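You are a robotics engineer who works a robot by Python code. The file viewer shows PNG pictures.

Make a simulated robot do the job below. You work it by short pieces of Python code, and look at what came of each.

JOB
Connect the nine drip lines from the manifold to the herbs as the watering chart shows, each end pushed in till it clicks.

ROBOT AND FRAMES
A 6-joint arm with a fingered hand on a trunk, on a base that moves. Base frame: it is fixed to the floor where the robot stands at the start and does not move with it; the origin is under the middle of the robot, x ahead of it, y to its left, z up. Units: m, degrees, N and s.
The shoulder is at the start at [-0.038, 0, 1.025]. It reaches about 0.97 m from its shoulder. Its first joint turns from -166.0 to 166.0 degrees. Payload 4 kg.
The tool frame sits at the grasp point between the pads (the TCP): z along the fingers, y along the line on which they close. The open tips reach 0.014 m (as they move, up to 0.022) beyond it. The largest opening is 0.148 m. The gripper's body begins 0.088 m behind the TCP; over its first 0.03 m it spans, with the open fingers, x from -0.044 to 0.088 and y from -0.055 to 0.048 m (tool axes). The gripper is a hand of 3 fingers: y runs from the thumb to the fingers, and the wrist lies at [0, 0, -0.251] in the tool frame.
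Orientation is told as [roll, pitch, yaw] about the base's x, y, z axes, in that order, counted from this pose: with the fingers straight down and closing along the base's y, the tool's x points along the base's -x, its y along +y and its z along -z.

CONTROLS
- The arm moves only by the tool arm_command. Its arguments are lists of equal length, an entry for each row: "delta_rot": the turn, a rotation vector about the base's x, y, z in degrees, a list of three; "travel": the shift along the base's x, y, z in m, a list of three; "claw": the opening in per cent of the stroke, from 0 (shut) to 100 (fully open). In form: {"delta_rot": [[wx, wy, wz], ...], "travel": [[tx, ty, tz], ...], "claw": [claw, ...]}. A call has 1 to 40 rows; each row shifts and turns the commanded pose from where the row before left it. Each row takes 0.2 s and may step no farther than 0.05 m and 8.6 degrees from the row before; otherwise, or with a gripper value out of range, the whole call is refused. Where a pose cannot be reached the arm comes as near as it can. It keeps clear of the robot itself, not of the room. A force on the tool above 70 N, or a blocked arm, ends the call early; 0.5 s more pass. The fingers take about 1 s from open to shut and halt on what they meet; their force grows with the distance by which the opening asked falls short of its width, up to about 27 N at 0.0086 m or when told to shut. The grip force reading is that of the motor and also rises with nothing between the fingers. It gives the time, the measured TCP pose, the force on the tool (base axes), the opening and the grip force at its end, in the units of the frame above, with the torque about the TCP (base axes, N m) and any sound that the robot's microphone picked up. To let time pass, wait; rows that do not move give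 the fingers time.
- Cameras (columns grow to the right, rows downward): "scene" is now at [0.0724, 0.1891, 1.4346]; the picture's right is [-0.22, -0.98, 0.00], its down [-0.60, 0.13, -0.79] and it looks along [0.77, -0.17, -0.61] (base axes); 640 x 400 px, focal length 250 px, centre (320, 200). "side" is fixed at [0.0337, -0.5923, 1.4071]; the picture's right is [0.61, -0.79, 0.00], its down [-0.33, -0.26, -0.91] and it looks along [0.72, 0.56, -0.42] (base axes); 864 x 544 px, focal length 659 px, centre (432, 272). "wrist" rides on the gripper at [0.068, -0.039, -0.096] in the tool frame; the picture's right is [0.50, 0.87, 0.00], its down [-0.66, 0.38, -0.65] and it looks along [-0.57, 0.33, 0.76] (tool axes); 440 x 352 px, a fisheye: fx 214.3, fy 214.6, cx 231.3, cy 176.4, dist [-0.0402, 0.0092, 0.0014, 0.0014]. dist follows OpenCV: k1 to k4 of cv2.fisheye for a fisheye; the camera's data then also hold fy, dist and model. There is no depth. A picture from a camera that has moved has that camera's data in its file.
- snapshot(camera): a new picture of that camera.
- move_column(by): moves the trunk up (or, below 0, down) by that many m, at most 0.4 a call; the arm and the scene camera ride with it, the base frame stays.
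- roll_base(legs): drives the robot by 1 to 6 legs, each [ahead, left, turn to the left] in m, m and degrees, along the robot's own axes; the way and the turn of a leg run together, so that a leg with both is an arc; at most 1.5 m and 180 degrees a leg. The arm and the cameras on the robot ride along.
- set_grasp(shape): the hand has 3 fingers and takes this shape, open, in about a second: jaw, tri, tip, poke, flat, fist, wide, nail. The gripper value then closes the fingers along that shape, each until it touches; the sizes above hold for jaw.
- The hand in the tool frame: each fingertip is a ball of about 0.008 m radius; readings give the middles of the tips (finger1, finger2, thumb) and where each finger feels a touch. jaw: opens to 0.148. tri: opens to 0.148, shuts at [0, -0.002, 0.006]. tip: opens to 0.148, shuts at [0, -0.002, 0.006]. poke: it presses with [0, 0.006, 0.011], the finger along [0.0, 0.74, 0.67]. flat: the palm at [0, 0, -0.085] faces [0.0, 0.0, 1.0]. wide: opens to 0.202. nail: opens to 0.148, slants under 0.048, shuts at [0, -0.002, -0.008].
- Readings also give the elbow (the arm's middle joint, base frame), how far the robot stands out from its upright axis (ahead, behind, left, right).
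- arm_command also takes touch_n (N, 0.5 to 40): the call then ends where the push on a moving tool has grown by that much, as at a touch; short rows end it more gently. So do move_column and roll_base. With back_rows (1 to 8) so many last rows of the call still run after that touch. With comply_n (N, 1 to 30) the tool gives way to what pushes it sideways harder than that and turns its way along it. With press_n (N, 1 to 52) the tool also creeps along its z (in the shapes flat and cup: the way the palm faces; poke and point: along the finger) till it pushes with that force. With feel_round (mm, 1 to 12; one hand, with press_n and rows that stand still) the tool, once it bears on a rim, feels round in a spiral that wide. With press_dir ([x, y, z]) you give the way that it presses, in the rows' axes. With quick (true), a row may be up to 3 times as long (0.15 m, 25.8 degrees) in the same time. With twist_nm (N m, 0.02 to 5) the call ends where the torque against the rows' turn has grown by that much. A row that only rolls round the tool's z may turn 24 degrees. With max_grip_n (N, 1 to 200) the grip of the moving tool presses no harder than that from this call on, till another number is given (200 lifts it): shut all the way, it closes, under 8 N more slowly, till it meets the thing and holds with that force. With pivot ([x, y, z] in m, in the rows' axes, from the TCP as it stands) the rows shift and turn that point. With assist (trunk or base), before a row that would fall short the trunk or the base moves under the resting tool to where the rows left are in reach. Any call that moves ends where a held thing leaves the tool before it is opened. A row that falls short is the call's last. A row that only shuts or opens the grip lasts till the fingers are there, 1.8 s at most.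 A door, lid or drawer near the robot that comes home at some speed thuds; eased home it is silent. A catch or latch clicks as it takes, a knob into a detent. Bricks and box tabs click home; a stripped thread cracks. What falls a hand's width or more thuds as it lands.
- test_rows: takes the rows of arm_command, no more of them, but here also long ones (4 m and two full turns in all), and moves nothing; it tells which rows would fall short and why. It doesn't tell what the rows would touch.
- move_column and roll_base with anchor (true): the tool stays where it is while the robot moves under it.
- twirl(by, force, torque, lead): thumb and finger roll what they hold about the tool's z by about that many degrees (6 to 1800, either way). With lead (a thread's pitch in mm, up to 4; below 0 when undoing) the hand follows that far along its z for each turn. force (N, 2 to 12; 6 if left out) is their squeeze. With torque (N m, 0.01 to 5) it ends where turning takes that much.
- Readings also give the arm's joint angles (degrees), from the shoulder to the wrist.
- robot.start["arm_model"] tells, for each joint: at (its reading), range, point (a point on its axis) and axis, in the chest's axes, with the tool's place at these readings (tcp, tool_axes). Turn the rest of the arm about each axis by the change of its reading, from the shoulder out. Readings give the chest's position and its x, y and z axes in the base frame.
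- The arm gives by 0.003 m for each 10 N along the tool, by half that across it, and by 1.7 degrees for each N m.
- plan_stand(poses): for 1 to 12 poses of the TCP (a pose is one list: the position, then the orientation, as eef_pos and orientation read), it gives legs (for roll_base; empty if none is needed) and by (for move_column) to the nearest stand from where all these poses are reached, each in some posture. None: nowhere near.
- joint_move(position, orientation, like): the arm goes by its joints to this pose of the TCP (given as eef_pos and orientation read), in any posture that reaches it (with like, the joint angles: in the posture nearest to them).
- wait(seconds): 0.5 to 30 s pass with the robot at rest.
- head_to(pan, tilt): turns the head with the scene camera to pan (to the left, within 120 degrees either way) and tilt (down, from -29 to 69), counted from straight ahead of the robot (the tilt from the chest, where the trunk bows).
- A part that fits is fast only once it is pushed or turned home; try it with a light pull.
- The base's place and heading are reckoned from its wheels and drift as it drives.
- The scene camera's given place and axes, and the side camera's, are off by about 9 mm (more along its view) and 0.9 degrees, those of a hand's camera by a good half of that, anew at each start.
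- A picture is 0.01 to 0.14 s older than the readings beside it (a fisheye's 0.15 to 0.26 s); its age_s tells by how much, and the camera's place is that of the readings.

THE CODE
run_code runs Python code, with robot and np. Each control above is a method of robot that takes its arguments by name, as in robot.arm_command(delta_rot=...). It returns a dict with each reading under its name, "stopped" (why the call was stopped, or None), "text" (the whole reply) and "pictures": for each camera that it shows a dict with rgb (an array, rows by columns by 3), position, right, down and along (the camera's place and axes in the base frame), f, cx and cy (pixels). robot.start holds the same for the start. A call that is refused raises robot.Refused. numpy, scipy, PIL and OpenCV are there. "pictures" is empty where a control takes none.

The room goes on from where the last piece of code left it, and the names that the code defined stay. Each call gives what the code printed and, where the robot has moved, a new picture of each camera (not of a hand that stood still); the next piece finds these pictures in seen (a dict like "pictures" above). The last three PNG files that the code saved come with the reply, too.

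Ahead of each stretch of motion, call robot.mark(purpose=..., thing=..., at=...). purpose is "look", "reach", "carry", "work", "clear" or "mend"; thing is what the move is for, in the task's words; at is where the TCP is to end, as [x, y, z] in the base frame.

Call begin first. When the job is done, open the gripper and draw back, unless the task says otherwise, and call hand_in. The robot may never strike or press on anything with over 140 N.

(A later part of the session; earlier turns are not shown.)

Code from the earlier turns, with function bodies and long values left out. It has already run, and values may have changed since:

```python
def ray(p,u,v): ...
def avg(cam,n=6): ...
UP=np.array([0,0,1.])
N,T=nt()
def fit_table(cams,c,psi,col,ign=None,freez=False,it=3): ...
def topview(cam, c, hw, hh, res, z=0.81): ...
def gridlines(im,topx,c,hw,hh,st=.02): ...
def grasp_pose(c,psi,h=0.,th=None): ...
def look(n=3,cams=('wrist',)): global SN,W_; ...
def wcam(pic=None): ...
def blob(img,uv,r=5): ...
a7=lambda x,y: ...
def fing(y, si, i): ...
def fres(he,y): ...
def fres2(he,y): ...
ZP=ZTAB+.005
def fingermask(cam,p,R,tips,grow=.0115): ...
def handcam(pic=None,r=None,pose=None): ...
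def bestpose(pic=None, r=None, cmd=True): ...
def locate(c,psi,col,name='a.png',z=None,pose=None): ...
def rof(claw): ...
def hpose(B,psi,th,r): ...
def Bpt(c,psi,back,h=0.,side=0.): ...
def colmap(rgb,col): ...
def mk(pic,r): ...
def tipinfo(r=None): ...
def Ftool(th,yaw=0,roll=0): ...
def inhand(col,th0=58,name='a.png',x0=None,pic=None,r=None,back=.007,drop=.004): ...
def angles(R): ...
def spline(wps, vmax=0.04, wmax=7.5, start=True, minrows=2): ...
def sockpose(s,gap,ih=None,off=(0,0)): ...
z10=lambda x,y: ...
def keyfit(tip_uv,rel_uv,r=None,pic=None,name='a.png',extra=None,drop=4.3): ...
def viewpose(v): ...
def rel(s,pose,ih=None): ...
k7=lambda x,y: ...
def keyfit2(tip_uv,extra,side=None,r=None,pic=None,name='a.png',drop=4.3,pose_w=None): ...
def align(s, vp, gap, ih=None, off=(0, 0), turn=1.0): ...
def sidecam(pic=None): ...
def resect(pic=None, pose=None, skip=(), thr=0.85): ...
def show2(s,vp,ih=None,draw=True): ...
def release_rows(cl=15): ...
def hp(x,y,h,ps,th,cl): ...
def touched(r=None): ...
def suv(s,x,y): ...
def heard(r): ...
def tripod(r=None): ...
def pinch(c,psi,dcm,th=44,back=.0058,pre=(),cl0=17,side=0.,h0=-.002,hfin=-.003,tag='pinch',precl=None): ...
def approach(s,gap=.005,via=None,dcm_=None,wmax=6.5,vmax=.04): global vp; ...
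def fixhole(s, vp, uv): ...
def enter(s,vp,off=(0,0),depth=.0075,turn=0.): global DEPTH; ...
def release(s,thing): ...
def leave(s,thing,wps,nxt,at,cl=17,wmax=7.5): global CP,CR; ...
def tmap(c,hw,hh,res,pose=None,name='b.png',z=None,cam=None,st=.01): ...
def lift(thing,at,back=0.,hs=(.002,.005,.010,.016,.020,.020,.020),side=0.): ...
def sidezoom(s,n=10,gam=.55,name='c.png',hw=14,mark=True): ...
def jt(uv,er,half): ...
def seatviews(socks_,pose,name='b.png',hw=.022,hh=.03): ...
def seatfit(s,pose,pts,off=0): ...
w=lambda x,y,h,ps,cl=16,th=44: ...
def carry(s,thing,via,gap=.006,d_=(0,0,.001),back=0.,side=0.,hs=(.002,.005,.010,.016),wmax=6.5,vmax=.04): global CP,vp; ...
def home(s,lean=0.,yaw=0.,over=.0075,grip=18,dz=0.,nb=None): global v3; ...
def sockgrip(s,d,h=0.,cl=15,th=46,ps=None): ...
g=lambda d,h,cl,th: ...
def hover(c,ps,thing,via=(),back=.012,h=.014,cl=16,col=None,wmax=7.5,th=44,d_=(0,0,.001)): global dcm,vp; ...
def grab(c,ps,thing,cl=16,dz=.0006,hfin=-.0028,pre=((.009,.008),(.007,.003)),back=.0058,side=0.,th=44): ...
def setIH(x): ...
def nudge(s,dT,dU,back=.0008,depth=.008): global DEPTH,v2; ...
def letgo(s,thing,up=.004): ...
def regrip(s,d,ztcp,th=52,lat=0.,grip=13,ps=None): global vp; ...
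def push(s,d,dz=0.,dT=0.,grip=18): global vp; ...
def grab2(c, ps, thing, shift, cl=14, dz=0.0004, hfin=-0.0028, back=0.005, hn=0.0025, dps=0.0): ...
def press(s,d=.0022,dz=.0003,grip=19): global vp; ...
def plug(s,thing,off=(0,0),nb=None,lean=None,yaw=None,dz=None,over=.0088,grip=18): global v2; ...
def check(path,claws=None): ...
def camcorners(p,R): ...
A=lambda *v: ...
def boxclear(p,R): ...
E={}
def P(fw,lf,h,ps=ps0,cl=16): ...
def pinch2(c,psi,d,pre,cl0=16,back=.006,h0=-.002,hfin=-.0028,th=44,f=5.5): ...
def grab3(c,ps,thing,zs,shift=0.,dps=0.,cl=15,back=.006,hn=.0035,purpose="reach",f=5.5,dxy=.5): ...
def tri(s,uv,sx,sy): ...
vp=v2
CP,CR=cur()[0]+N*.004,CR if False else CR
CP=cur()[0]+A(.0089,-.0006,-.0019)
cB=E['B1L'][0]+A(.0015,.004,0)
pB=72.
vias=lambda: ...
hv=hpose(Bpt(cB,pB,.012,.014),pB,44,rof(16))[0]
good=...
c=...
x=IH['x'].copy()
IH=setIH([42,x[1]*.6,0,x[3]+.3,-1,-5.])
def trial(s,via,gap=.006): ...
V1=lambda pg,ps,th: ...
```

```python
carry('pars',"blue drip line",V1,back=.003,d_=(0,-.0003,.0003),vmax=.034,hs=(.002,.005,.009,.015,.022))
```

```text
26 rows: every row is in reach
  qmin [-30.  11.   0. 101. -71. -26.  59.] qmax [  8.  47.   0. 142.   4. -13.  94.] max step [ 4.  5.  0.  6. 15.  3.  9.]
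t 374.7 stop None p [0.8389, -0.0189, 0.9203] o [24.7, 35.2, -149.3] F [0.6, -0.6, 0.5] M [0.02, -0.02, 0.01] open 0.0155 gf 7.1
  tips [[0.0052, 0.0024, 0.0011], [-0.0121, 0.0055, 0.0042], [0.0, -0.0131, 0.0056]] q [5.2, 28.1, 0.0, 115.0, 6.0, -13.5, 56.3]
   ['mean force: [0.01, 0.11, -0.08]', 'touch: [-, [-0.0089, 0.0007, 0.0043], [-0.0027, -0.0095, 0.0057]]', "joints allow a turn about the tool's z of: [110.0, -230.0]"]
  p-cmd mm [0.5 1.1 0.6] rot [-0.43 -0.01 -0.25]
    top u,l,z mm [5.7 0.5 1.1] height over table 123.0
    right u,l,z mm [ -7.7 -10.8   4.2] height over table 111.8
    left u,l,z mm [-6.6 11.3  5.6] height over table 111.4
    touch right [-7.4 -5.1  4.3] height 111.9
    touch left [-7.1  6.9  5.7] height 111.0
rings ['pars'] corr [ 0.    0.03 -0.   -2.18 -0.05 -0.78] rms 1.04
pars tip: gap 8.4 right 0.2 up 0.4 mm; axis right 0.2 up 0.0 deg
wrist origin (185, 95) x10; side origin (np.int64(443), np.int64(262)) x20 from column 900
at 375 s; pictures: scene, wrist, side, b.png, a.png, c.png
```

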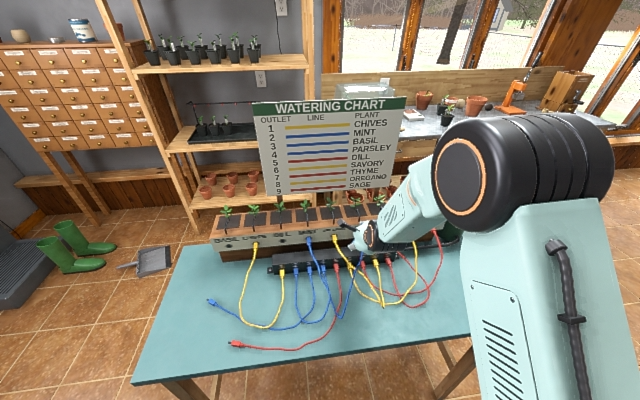

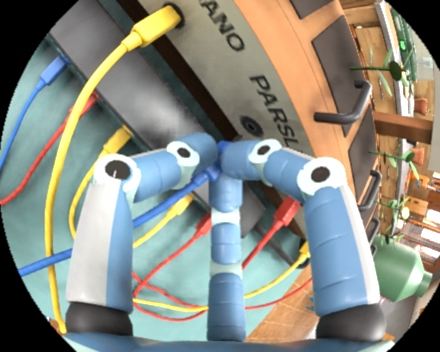

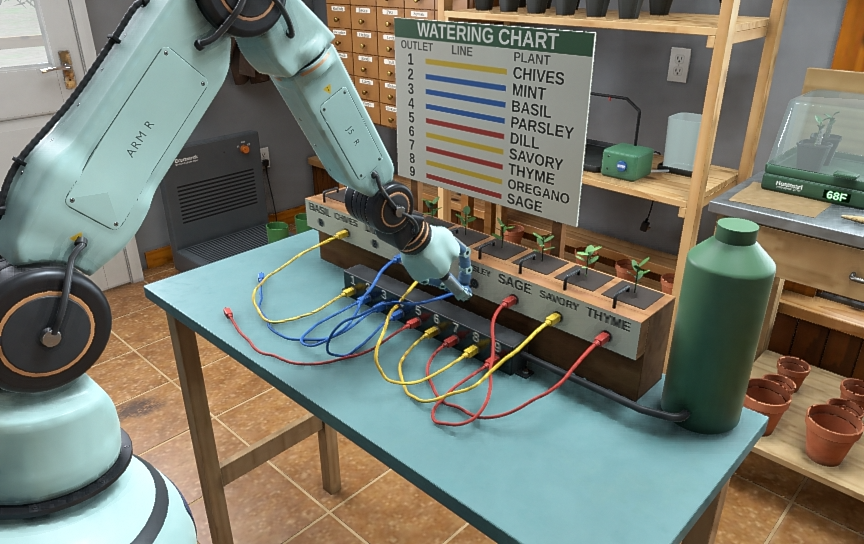

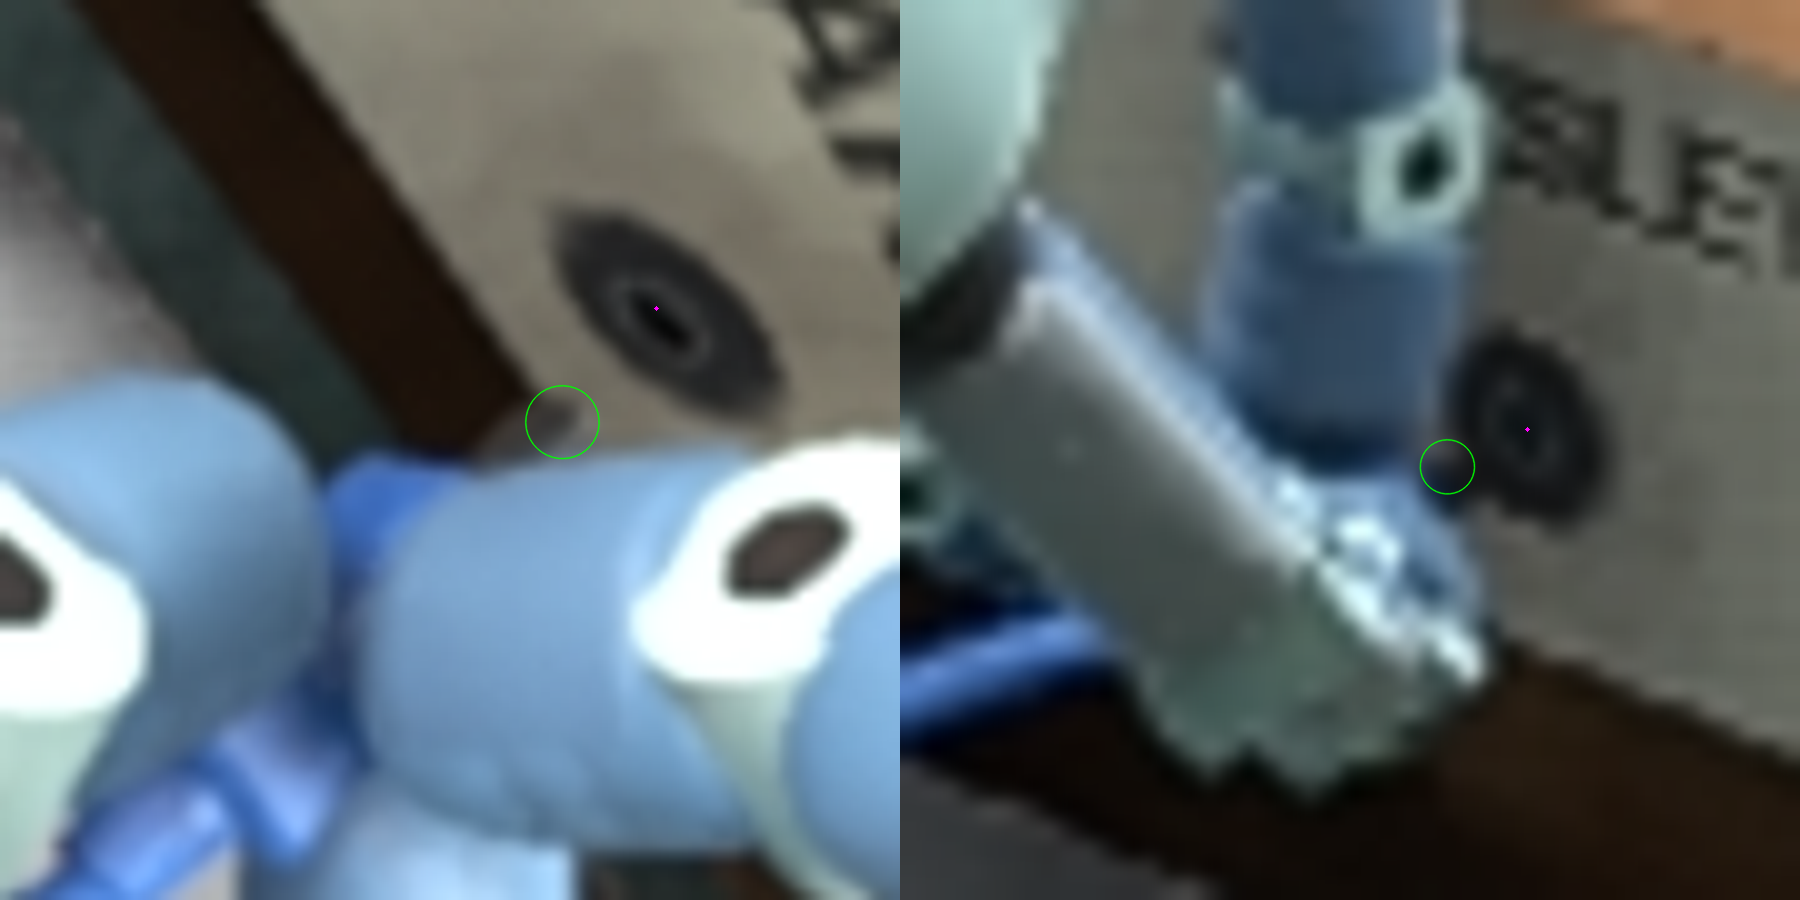

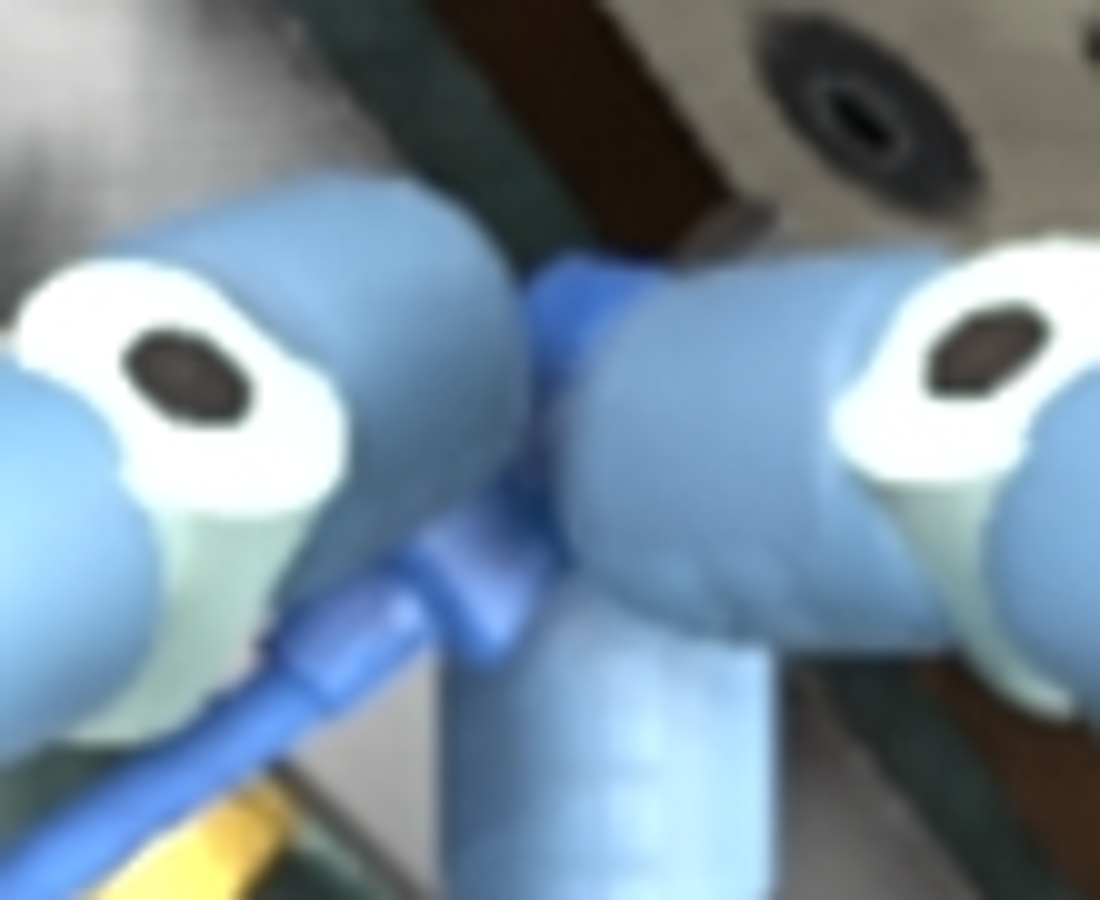

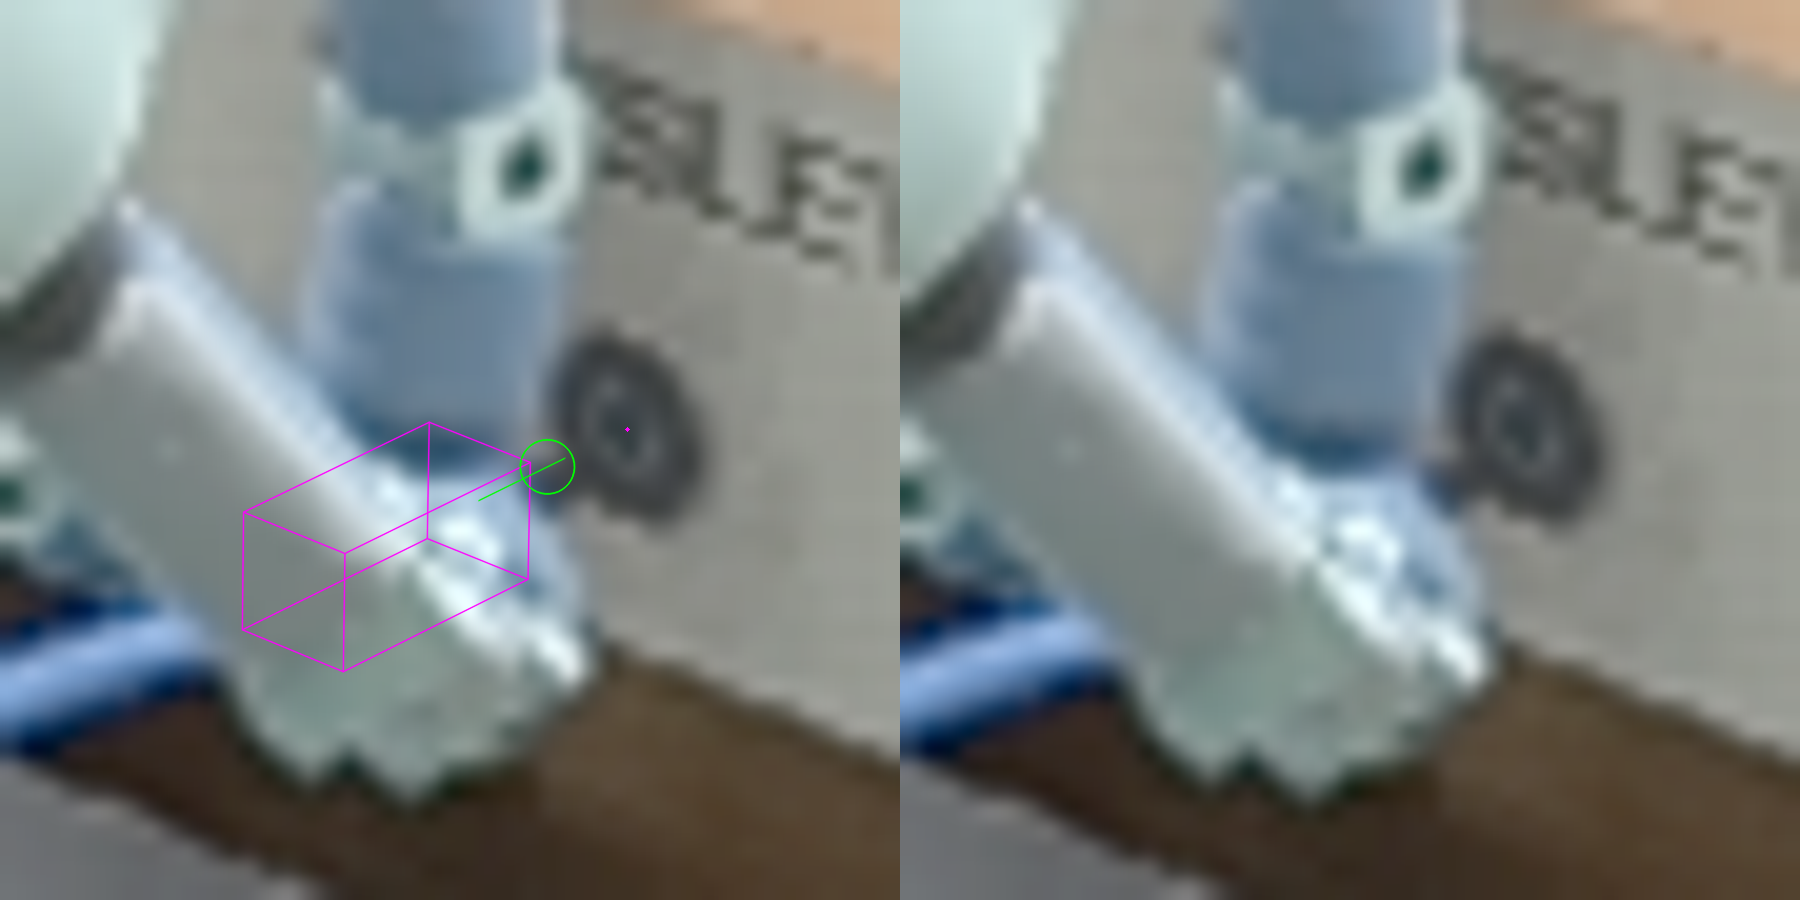

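```python
vp=fixhole('pars',vp,z10(860,119))
ex=[((1,1,-1),z10(570,266)),((-1,-1,1),z10(488,652)),((-1,1,1),z10(402,555))]
for sx,sy in ((1452,470),(1458,472)): tri('pars',z10(748,233),sx,sy)
IH=keyfit2(z10(748,233),ex,name='c.png',drop=5.); rel('pars',vp)
IH=keyfit2(z10(748,233),ex,side=suv('pars',1455,472),pose_w=vp,name='c.png',drop=5.); rel('pars',vp)
```

```text
hole shift mm [ 0.38  0.57 -0.17]
miss mm 1.23 ball centre gap 11.2 right -0.1 up -0.7
miss mm 1.5 ball centre gap 11.0 right 0.1 up -1.1
in hand: th,yaw,roll,fwd,left,up [42.4 -1.7  1.9  5.8 -0.8 -5. ] sd [1.5 1.2 4.4 0.4 0.4 0.8] res [ 0.1 -0.  -0.5 -0.5  0.4  1.3 -0.3 -1.  -0.4 -0.3  0.2 -0.2 -0.3 -0. ] tip u,l,z [10.7 -1.2 28. ]
pars tip: gap 8.8 right 0.1 up -0.9 mm; axis right 3.7 up -0.3 deg
in hand: th,yaw,roll,fwd,left,up [42.1 -1.7  1.6  5.9 -0.8 -5.1] sd [1.4 1.1 4.3 0.3 0.4 0.7] res [ 0.5 -0.  -1.3  0.9 -0.3 -0.5  0.4  1.2 -0.3 -1.1 -0.4 -0.3  0.2 -0.2 -0.3 -0.1] tip u,l,z [10.8 -1.3 28. ]
pars tip: gap 8.7 right 0.2 up -0.8 mm; axis right 3.7 up -0.1 deg
at 375 s; pictures: c.png
```

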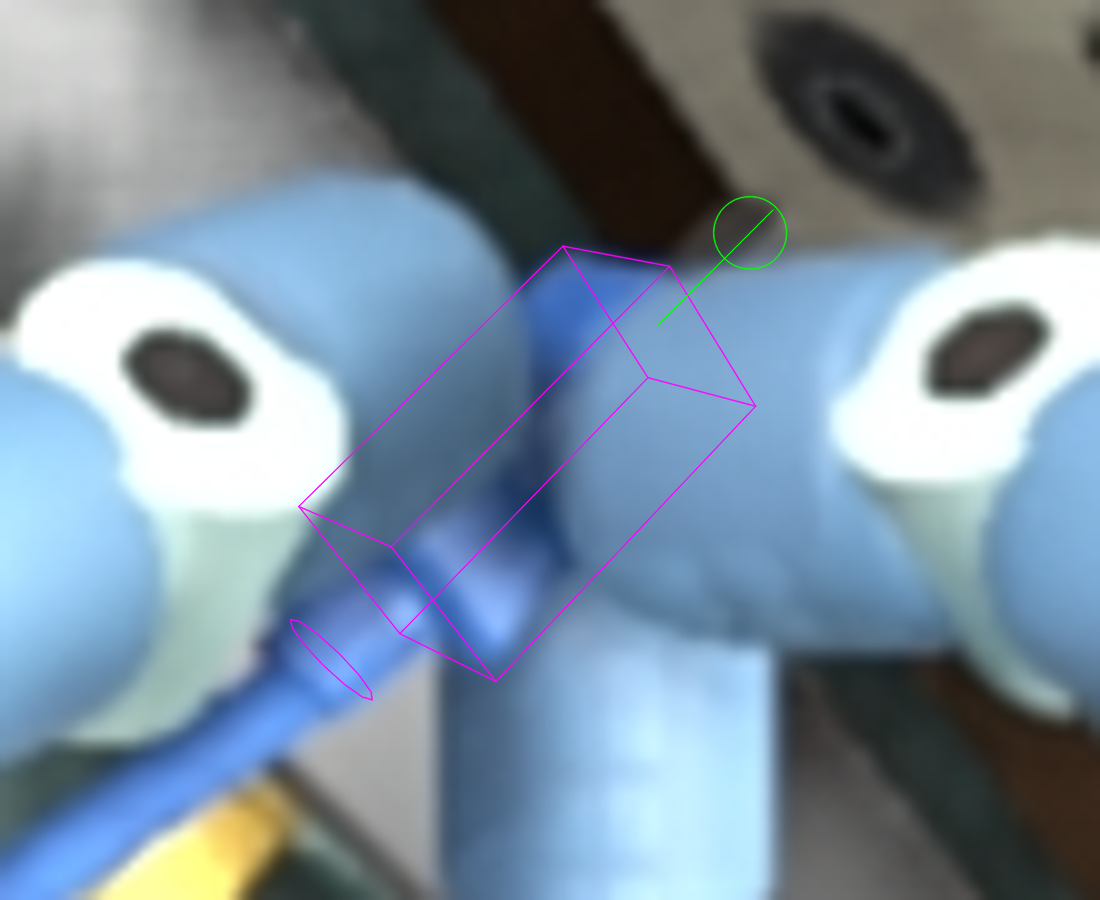

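```python
plug('pars',"blue drip line",off=(0,.0001),lean=3.5)
```

```text
t 376.7 stop stopped in row 6: the force on the tool changed by as much as was asked; the commanded pose now lies on the row's line, as far along as the tool got p [0.8506, -0.0215, 0.9209] o [24.7, 35.2, -149.1] F [-0.3, 0.5, 0.0] M [0.03, 0.02, 0.01] open 0.0156 gf 6.9
  tips [[0.0052, 0.0024, 0.0011], [-0.0119, 0.0068, 0.0045], [0.0, -0.0131, 0.0056]] q [5.1, 29.1, 0.0, 112.4, 6.9, -11.9, 55.4]
   ['touch: [-, [-0.0091, 0.0019, 0.0053], [-0.0036, -0.0093, 0.005]]', "joints allow a turn about the tool's z of: [120.0, -230.0]", "stopped in row 6: the force on the tool changed by as much as was asked; the commanded pose now lies on the row's line, as far along as the tool got"]
  p-cmd mm [-3.9 -0.2  0.3] rot [-0.43 -0.01 -0.05]
    top u,l,z mm [5.7 0.5 1.1] height over table 123.6
    right u,l,z mm [ -6.9 -11.8   4.5] height over table 112.7
    left u,l,z mm [-6.6 11.3  5.6] height over table 112.0
    touch right [-6.9 -6.2  5.3] height 112.1
    touch left [-7.8  6.3  5. ] height 111.6
rings [] corr [0. 0. 0. 0. 0. 0.] rms 0.0
pars tip: gap -5.1 right 0.1 up 0.3 mm; axis right 3.6 up -0.0 deg
tips over axis 5.6 mm; lean 3.5 yaw 2.5 dz 0.9
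t 378.1 stop None p [0.8587, -0.0218, 0.9215] o [27.3, 38.0, -145.2] F [-15.4, 1.2, 2.2] M [-0.01, -0.04, 0.01] open 0.0136 gf 18.2
  tips [[-0.0005, 0.0, -0.0009], [-0.0124, 0.0046, 0.0046], [-0.0007, -0.0122, 0.0048]] q [6.2, 30.3, 0.0, 112.5, -4.0, -16.5, 63.5]
   ['touch: [[-0.0026, -0.0032, 0.0073], [-0.0086, 0.0014, 0.0041], [-0.0014, -0.0089, 0.0048]]', "joints allow a turn about the tool's z of: [110.0, -240.0]", 'heard: snap']
  p-cmd mm [-5.8  1.7  0.6] rot [ 0.1   0.   -0.15]
    top u,l,z mm [-0.4 -0.2 -0.9] height over table 121.5
    right u,l,z mm [ -8.4 -10.2   4.6] height over table 112.0
    left u,l,z mm [-6.7 10.2  4.8] height over table 113.0
    touch top [-3.9  1.5  7.3] height 113.3
    touch right [-6.7 -5.5  4.1] height 113.5
    touch left [-5.7  7.   4.8] height 113.8
HEARD snap
rings [] corr [0. 0. 0. 0. 0. 0.] rms 0.0
pars tip: gap -14.4 right -0.3 up 2.7 mm; axis right 1.1 up 3.4 deg
at 378 s; pictures: scene, wrist, side, a.png, b.png
```

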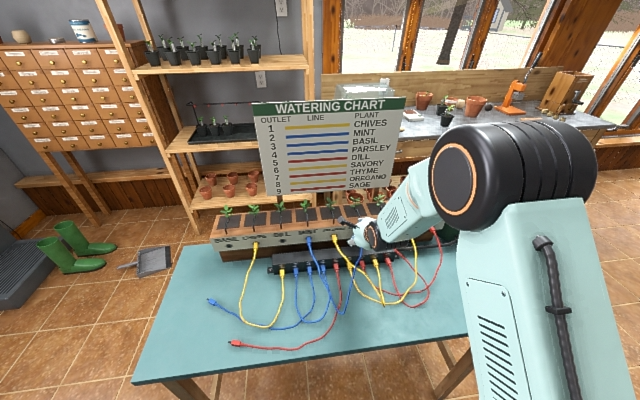

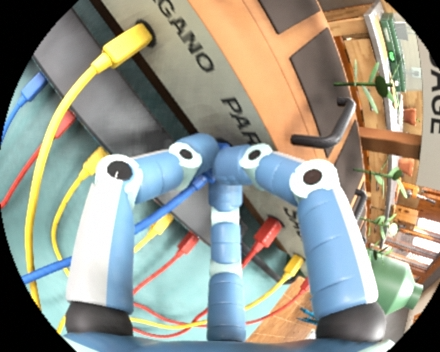

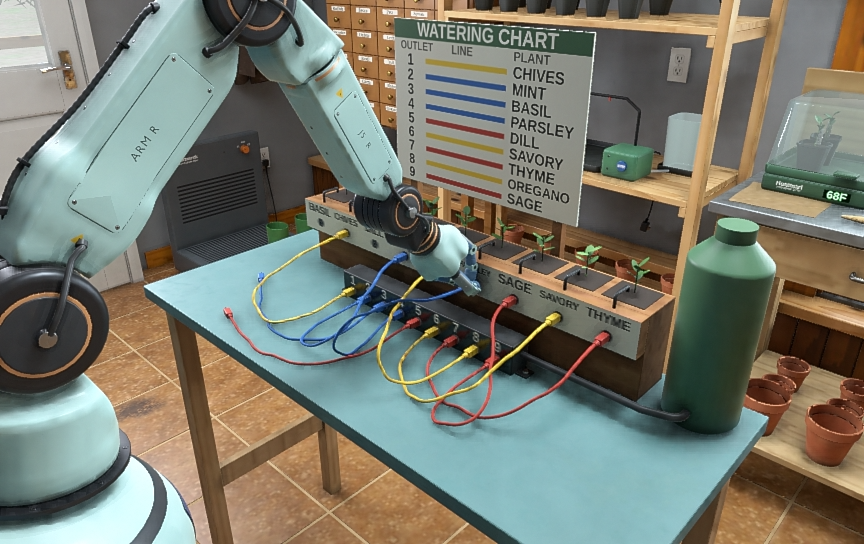

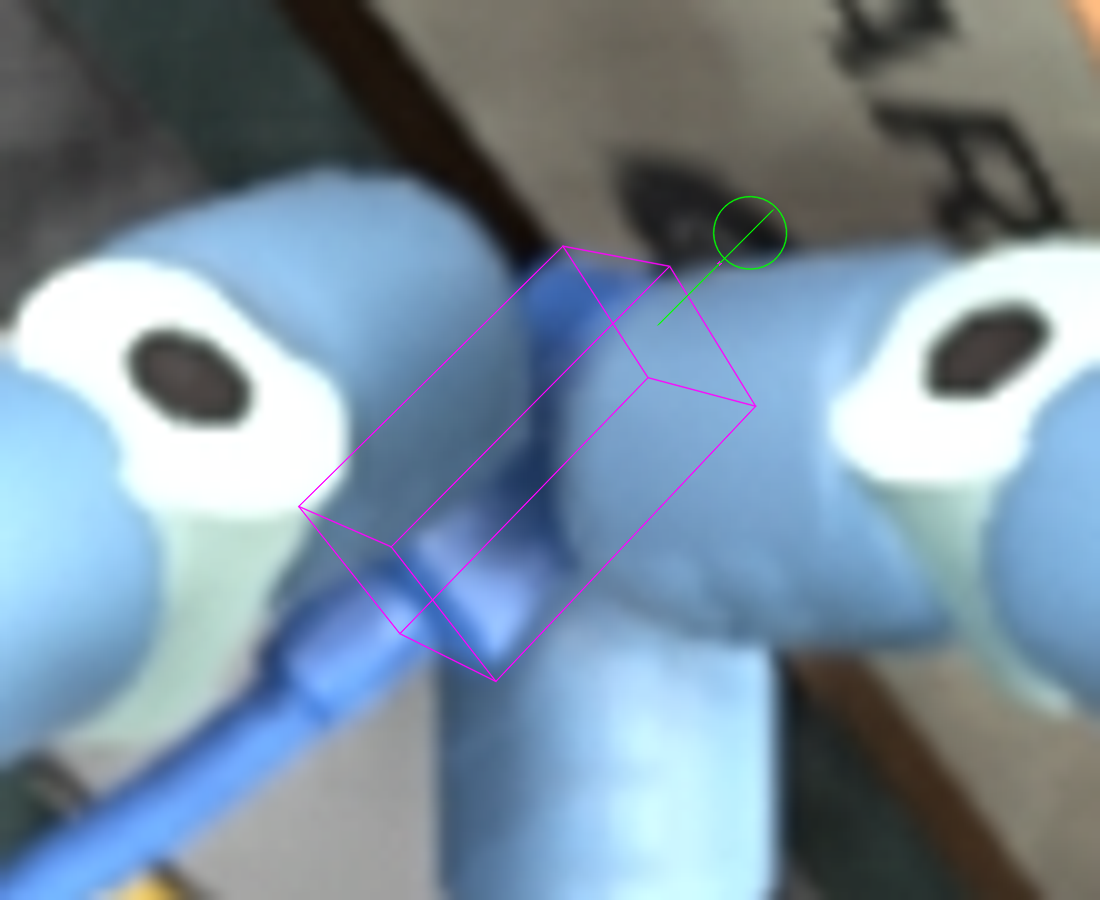

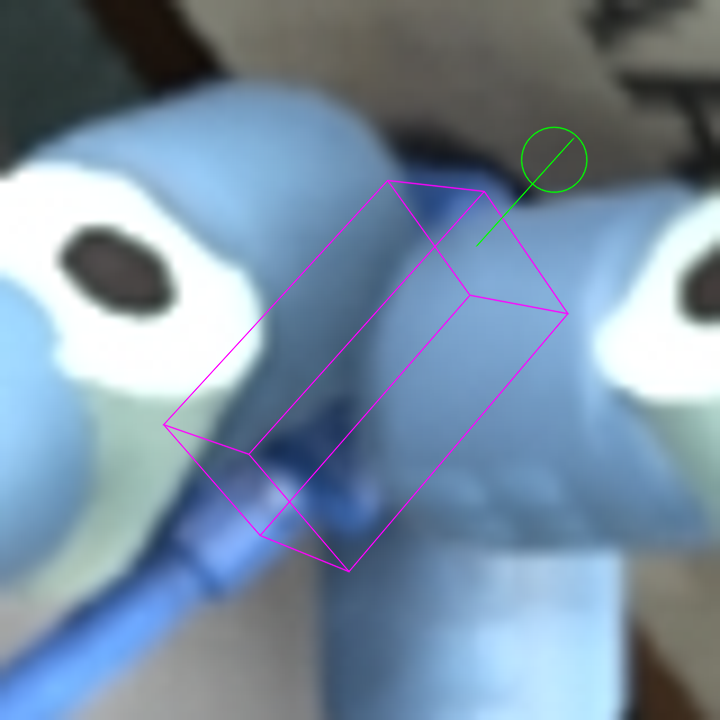

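```python
cs=sidecam(avg('side',5)); o_,d_=ray(cs,228.5,313); X=o_+d_*((ZP-o_[2])/d_[2]); print(X)
cR,pR,e=fit_table([cs],X,70,'R'); print(cR,pR,e)
cR=cR+A(.001,.003,0); pR+=1
vias=lambda: [(CP-N*.04+UP*.016,2,46),(A(.725,.13,.945),28,46),(A(.655,.32,.885),pR-10,44)]
hv=hpose(Bpt(cR,pR,.012,.014),pR,44,rof(16))[0]
try:
    check(spline(vias()+[(hv,pR,44)])); good=e<.25 and 50<pR<100
except AssertionError as e_: good=False; print(e_)
if good:
    letgo('pars',"blue drip line")
    c,ps=hover(cR,pR,"red drip line",via=vias(),col='R')
```

```text
[0.6517 0.3819 0.8053]
[0.6528 0.3855 0.8053] 68.3037169418538 0.09420302005021033
16 rows: every row is in reach
  qmin [-24.  17.   0. 112. -55. -33.  64.] qmax [ 11.  39.   0. 136.  -4. -16.  82.] max step [ 4.  4.  0.  5. 12.  4.  7.]
released None [1.2, 0.7, 0.2] False
16 rows: every row is in reach
  qmin [-25.  17.   0. 116. -54. -33.  63.] qmax [ 11.  38.   0. 137.  -4. -17.  82.] max step [ 4.  4.  0.  4. 12.  4.  7.]
t 383.0 stop None p [0.6503, 0.3808, 0.836] o [25.7, 36.8, -72.0] F [0.3, -0.1, 0.2] M [0.01, -0.01, -0.04] open 0.0242 gf 0.2
  tips [[0.0166, 0.0087, 0.0049], [-0.0169, 0.0102, 0.0063], [0.0001, -0.0194, 0.0063]] q [-25.0, 38.3, 0.0, 121.5, -53.8, -32.8, 71.6]
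   ['mean force: [0.61, 0.31, -0.04]', "joints allow a turn about the tool's z of: [100.0, -240.0]"]
  p-cmd mm [-0.3  0.7 -0.1] rot [-0.19 -0.   -0.01]
rings ['basil'] corr [ 0.03 -0.03 -0.12  0.07 -0.75  0.2 ] rms 0.48
plug [0.6535 0.3878 0.8053] 70.6 err 0.11 cmd-pose mm [ 0.1 -0.2 -0.2]
at 383 s; pictures: scene, wrist, side, a.png, b.png
```

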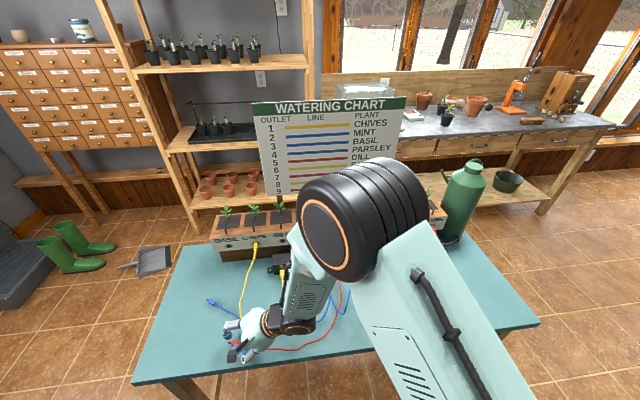

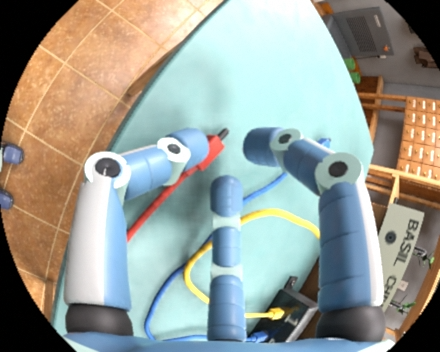

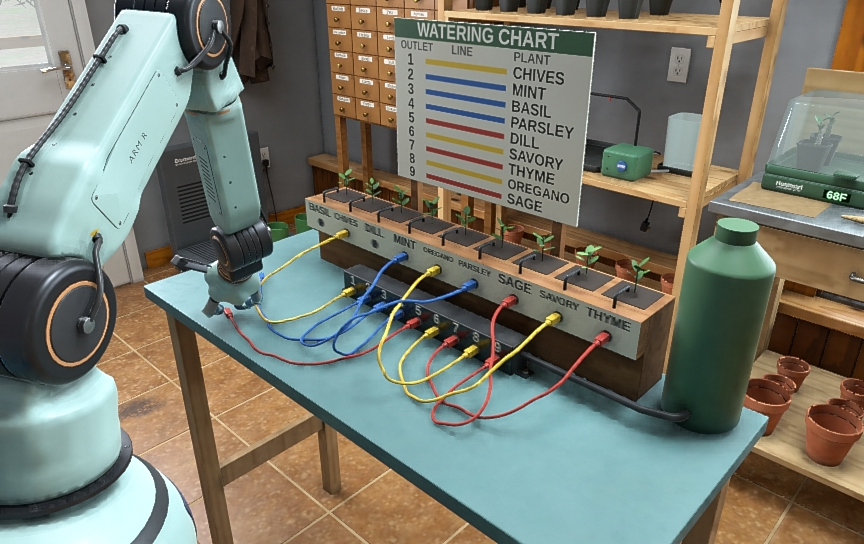

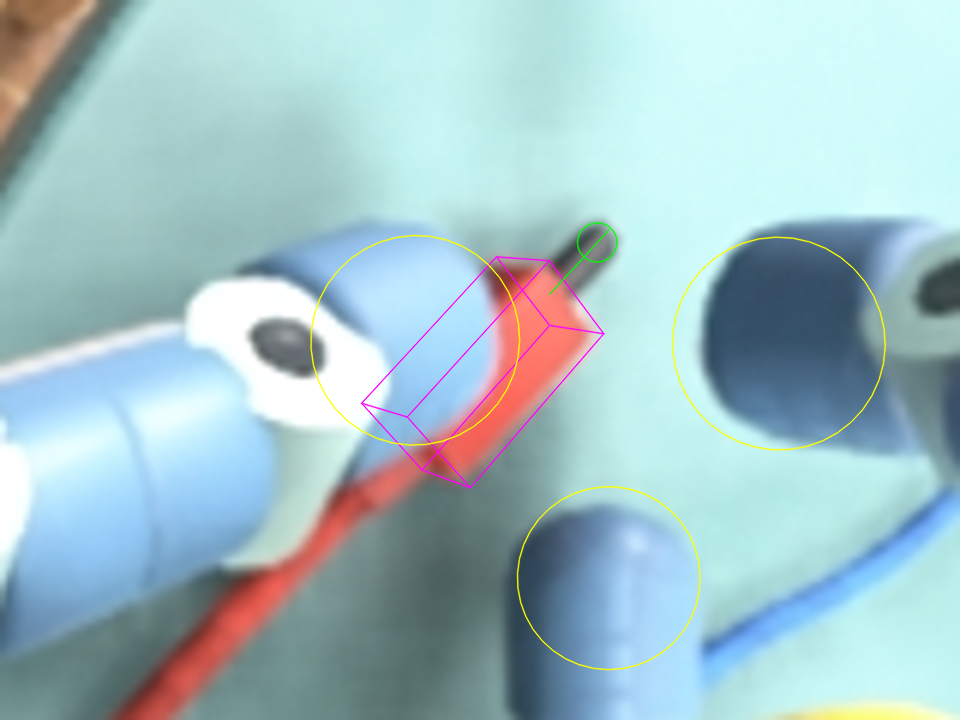

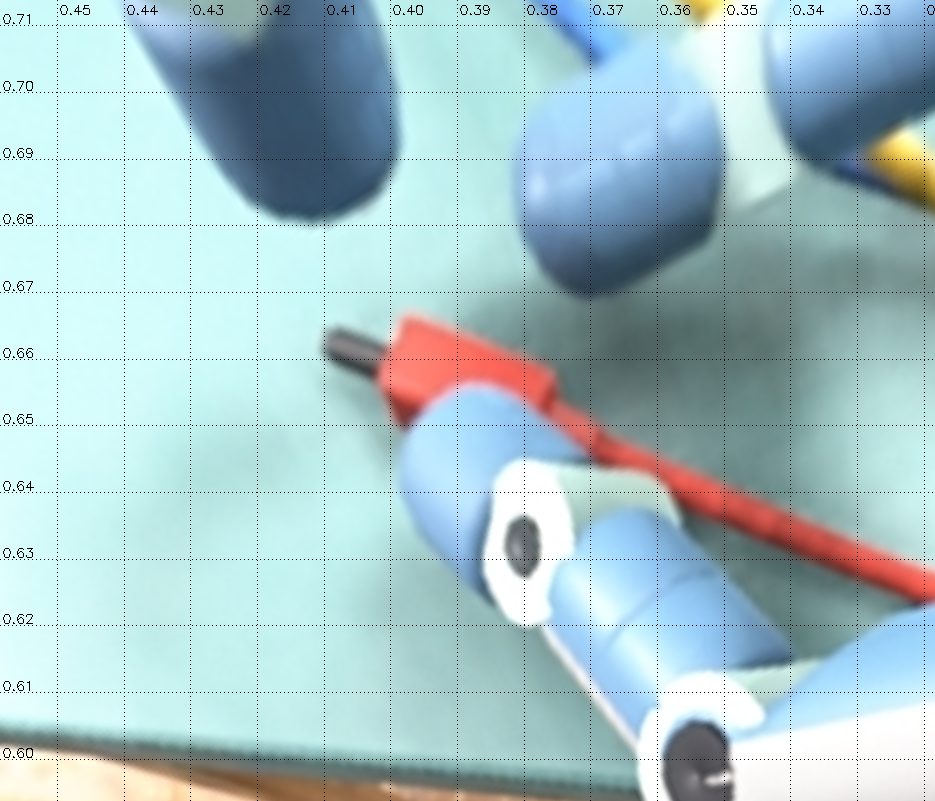

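```python
grab3(c,69.8,"red drip line",0.,cl=14,back=.0066,f=7)
```

```text
t 385.6 stop None p [0.652, 0.3844, 0.8171] o [25.7, 36.8, -71.6] F [-0.5, 0.0, 0.8] M [0.05, 0.04, 0.02] open 0.0175 gf 7.3
  tips [[0.0062, 0.0021, 0.0026], [-0.0103, 0.008, 0.0037], [0.0003, -0.0135, 0.0035]] q [-24.9, 41.4, 0.0, 119.8, -52.7, -33.8, 69.8]
   ['mean force: [-0.29, -0.65, 2.27]', 'touch: [[0.0012, 0.0057, 0.0089], [-0.0071, 0.0033, 0.0041], [-0.0036, -0.0101, 0.0069]]', "joints allow a turn about the tool's z of: [100.0, -240.0]"]
  p-cmd mm [0.2 1.4 0.1] rot [-0.19 -0.   -0.11]
    top u,l,z mm [6.4 1.3 2.6] height over table 19.4
    right u,l,z mm [ -4.9 -12.1   3.7] height over table 10.7
    left u,l,z mm [-6.5 11.8  3.5] height over table 9.8
    touch top [ 3.9 -4.3  8.9] height 13.1
    touch right [-4.5 -6.4  4.1] height 10.7
    touch left [-8.2  6.9  6.9] height 6.2
True
at 386 s; pictures: scene, wrist, side, a.png
```

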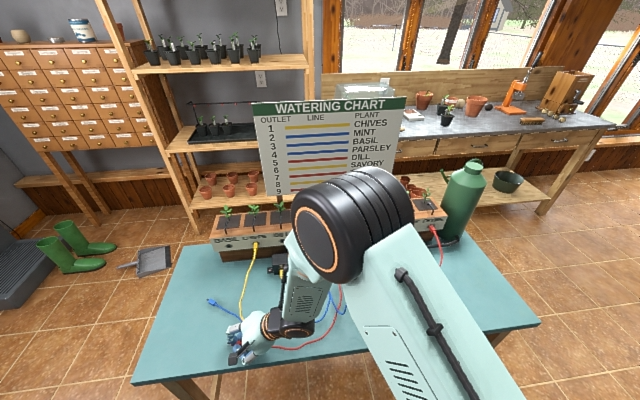

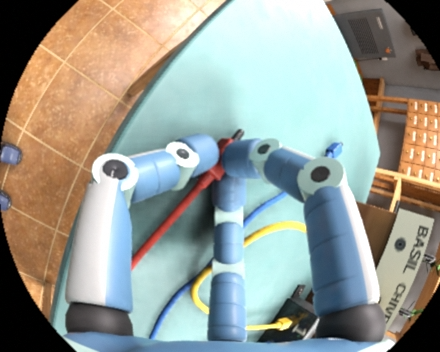

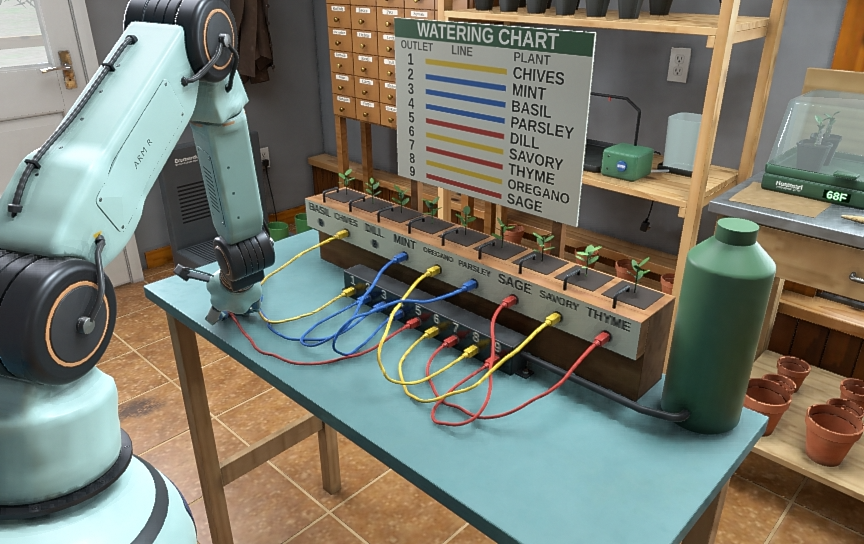

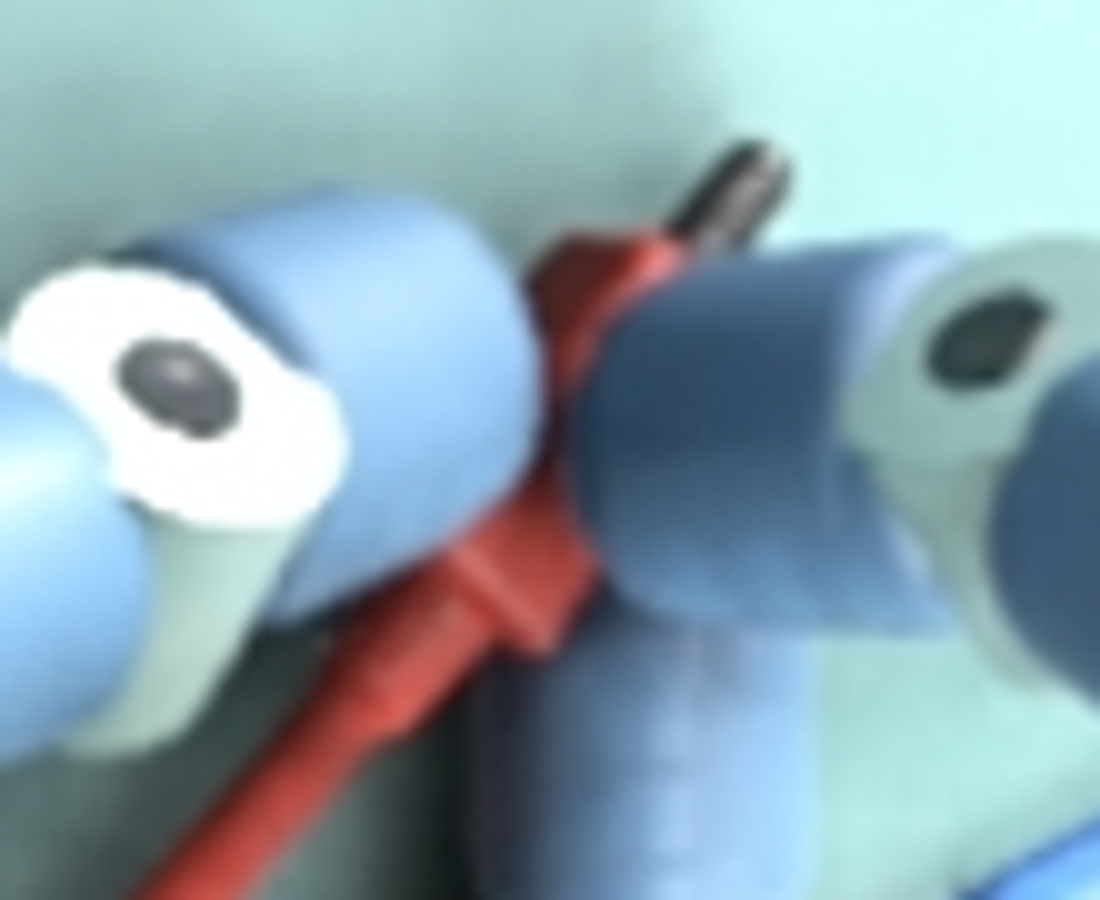

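```python
IH=keyfit2(z10(756,175),[((1,1,1),z10(665,240)),((1,1,-1),z10(568,243)),((-1,-1,1),z10(542,642)),((-1,1,1),z10(450,548))],name='c.png',drop=5.)
x=IH['x'].copy(); IH=setIH([42.5,x[1]*.5,0,x[3]+.3,-1,-4.8])
V2=lambda pg,ps,th:[(A(.665,.362,.885),58,44),(A(.73,.268,.938),22,44),(pg-N*.04+UP*.01,ps+4,th+.5)]
carry('dill',"red drip line",V2,back=.003,d_=(0,0,.0003),vmax=.034,hs=(.002,.005,.009,.015,.022))
```

```text
in hand: th,yaw,roll,fwd,left,up [43.6  6.1 -0.5  7.6 -0.7 -5. ] sd [1.4 1.1 3.5 0.4 0.4 0.8] res [-0.4  0.5  0.5 -0.   0.6 -1.3  0.9  0.6 -0.9 -0.4 -0.3  1.2 -0.1  0.1 -0.  -0. ] tip u,l,z [12.9  2.4 28.3]
21 rows: every row is in reach
  qmin [-26.  21.   0. 101. -56. -34.  -2.] qmax [-24.  41.   0. 130.  85. -22.  73.] max step [ 1.  3.  0.  6. 14.  2. 10.]
t 390.3 stop None p [0.8595, 0.2337, 0.9177] o [24.3, 35.9, -150.8] F [0.1, -0.8, 0.7] M [-0.02, -0.01, 0.01] open 0.0151 gf 7.2
  tips [[0.0062, 0.0021, 0.0026], [-0.011, 0.0061, 0.0038], [0.0003, -0.0135, 0.005]] q [-24.6, 35.6, 0.0, 100.5, 85.6, -24.3, -1.6]
   ['mean force: [0.54, 0.24, 0.0]', 'touch: [[0.001, 0.0052, 0.0107], [-0.0069, 0.0024, 0.0052], [-0.0023, -0.0088, 0.0046]]', "joints allow a turn about the tool's z of: [170.0, -170.0]"]
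  p-cmd mm [-0.8  0.9 -0.8] rot [ 0.27  0.05 -0.28]
    top u,l,z mm [6.4 1.3 2.6] height over table 119.8
    right u,l,z mm [ -6.5 -10.8   3.8] height over table 110.2
    left u,l,z mm [-6.5 11.8  5. ] height over table 109.4
    touch top [ 3.5 -4.  10.7] height 111.8
    touch right [-4.8 -5.5  5.2] height 110.3
    touch left [-6.4  6.5  4.6] height 109.7
rings ['dill'] corr [-0.01  0.   -0.02 -0.82 -1.1   0.19] rms 0.63
dill tip: gap 7.3 right 0.1 up 0.0 mm; axis right 0.2 up -0.1 deg
wrist origin (185, 95) x10; side origin (np.int64(344), np.int64(223)) x20 from column 900
at 390 s; pictures: scene, wrist, side, b.png, a.png, c.png
```

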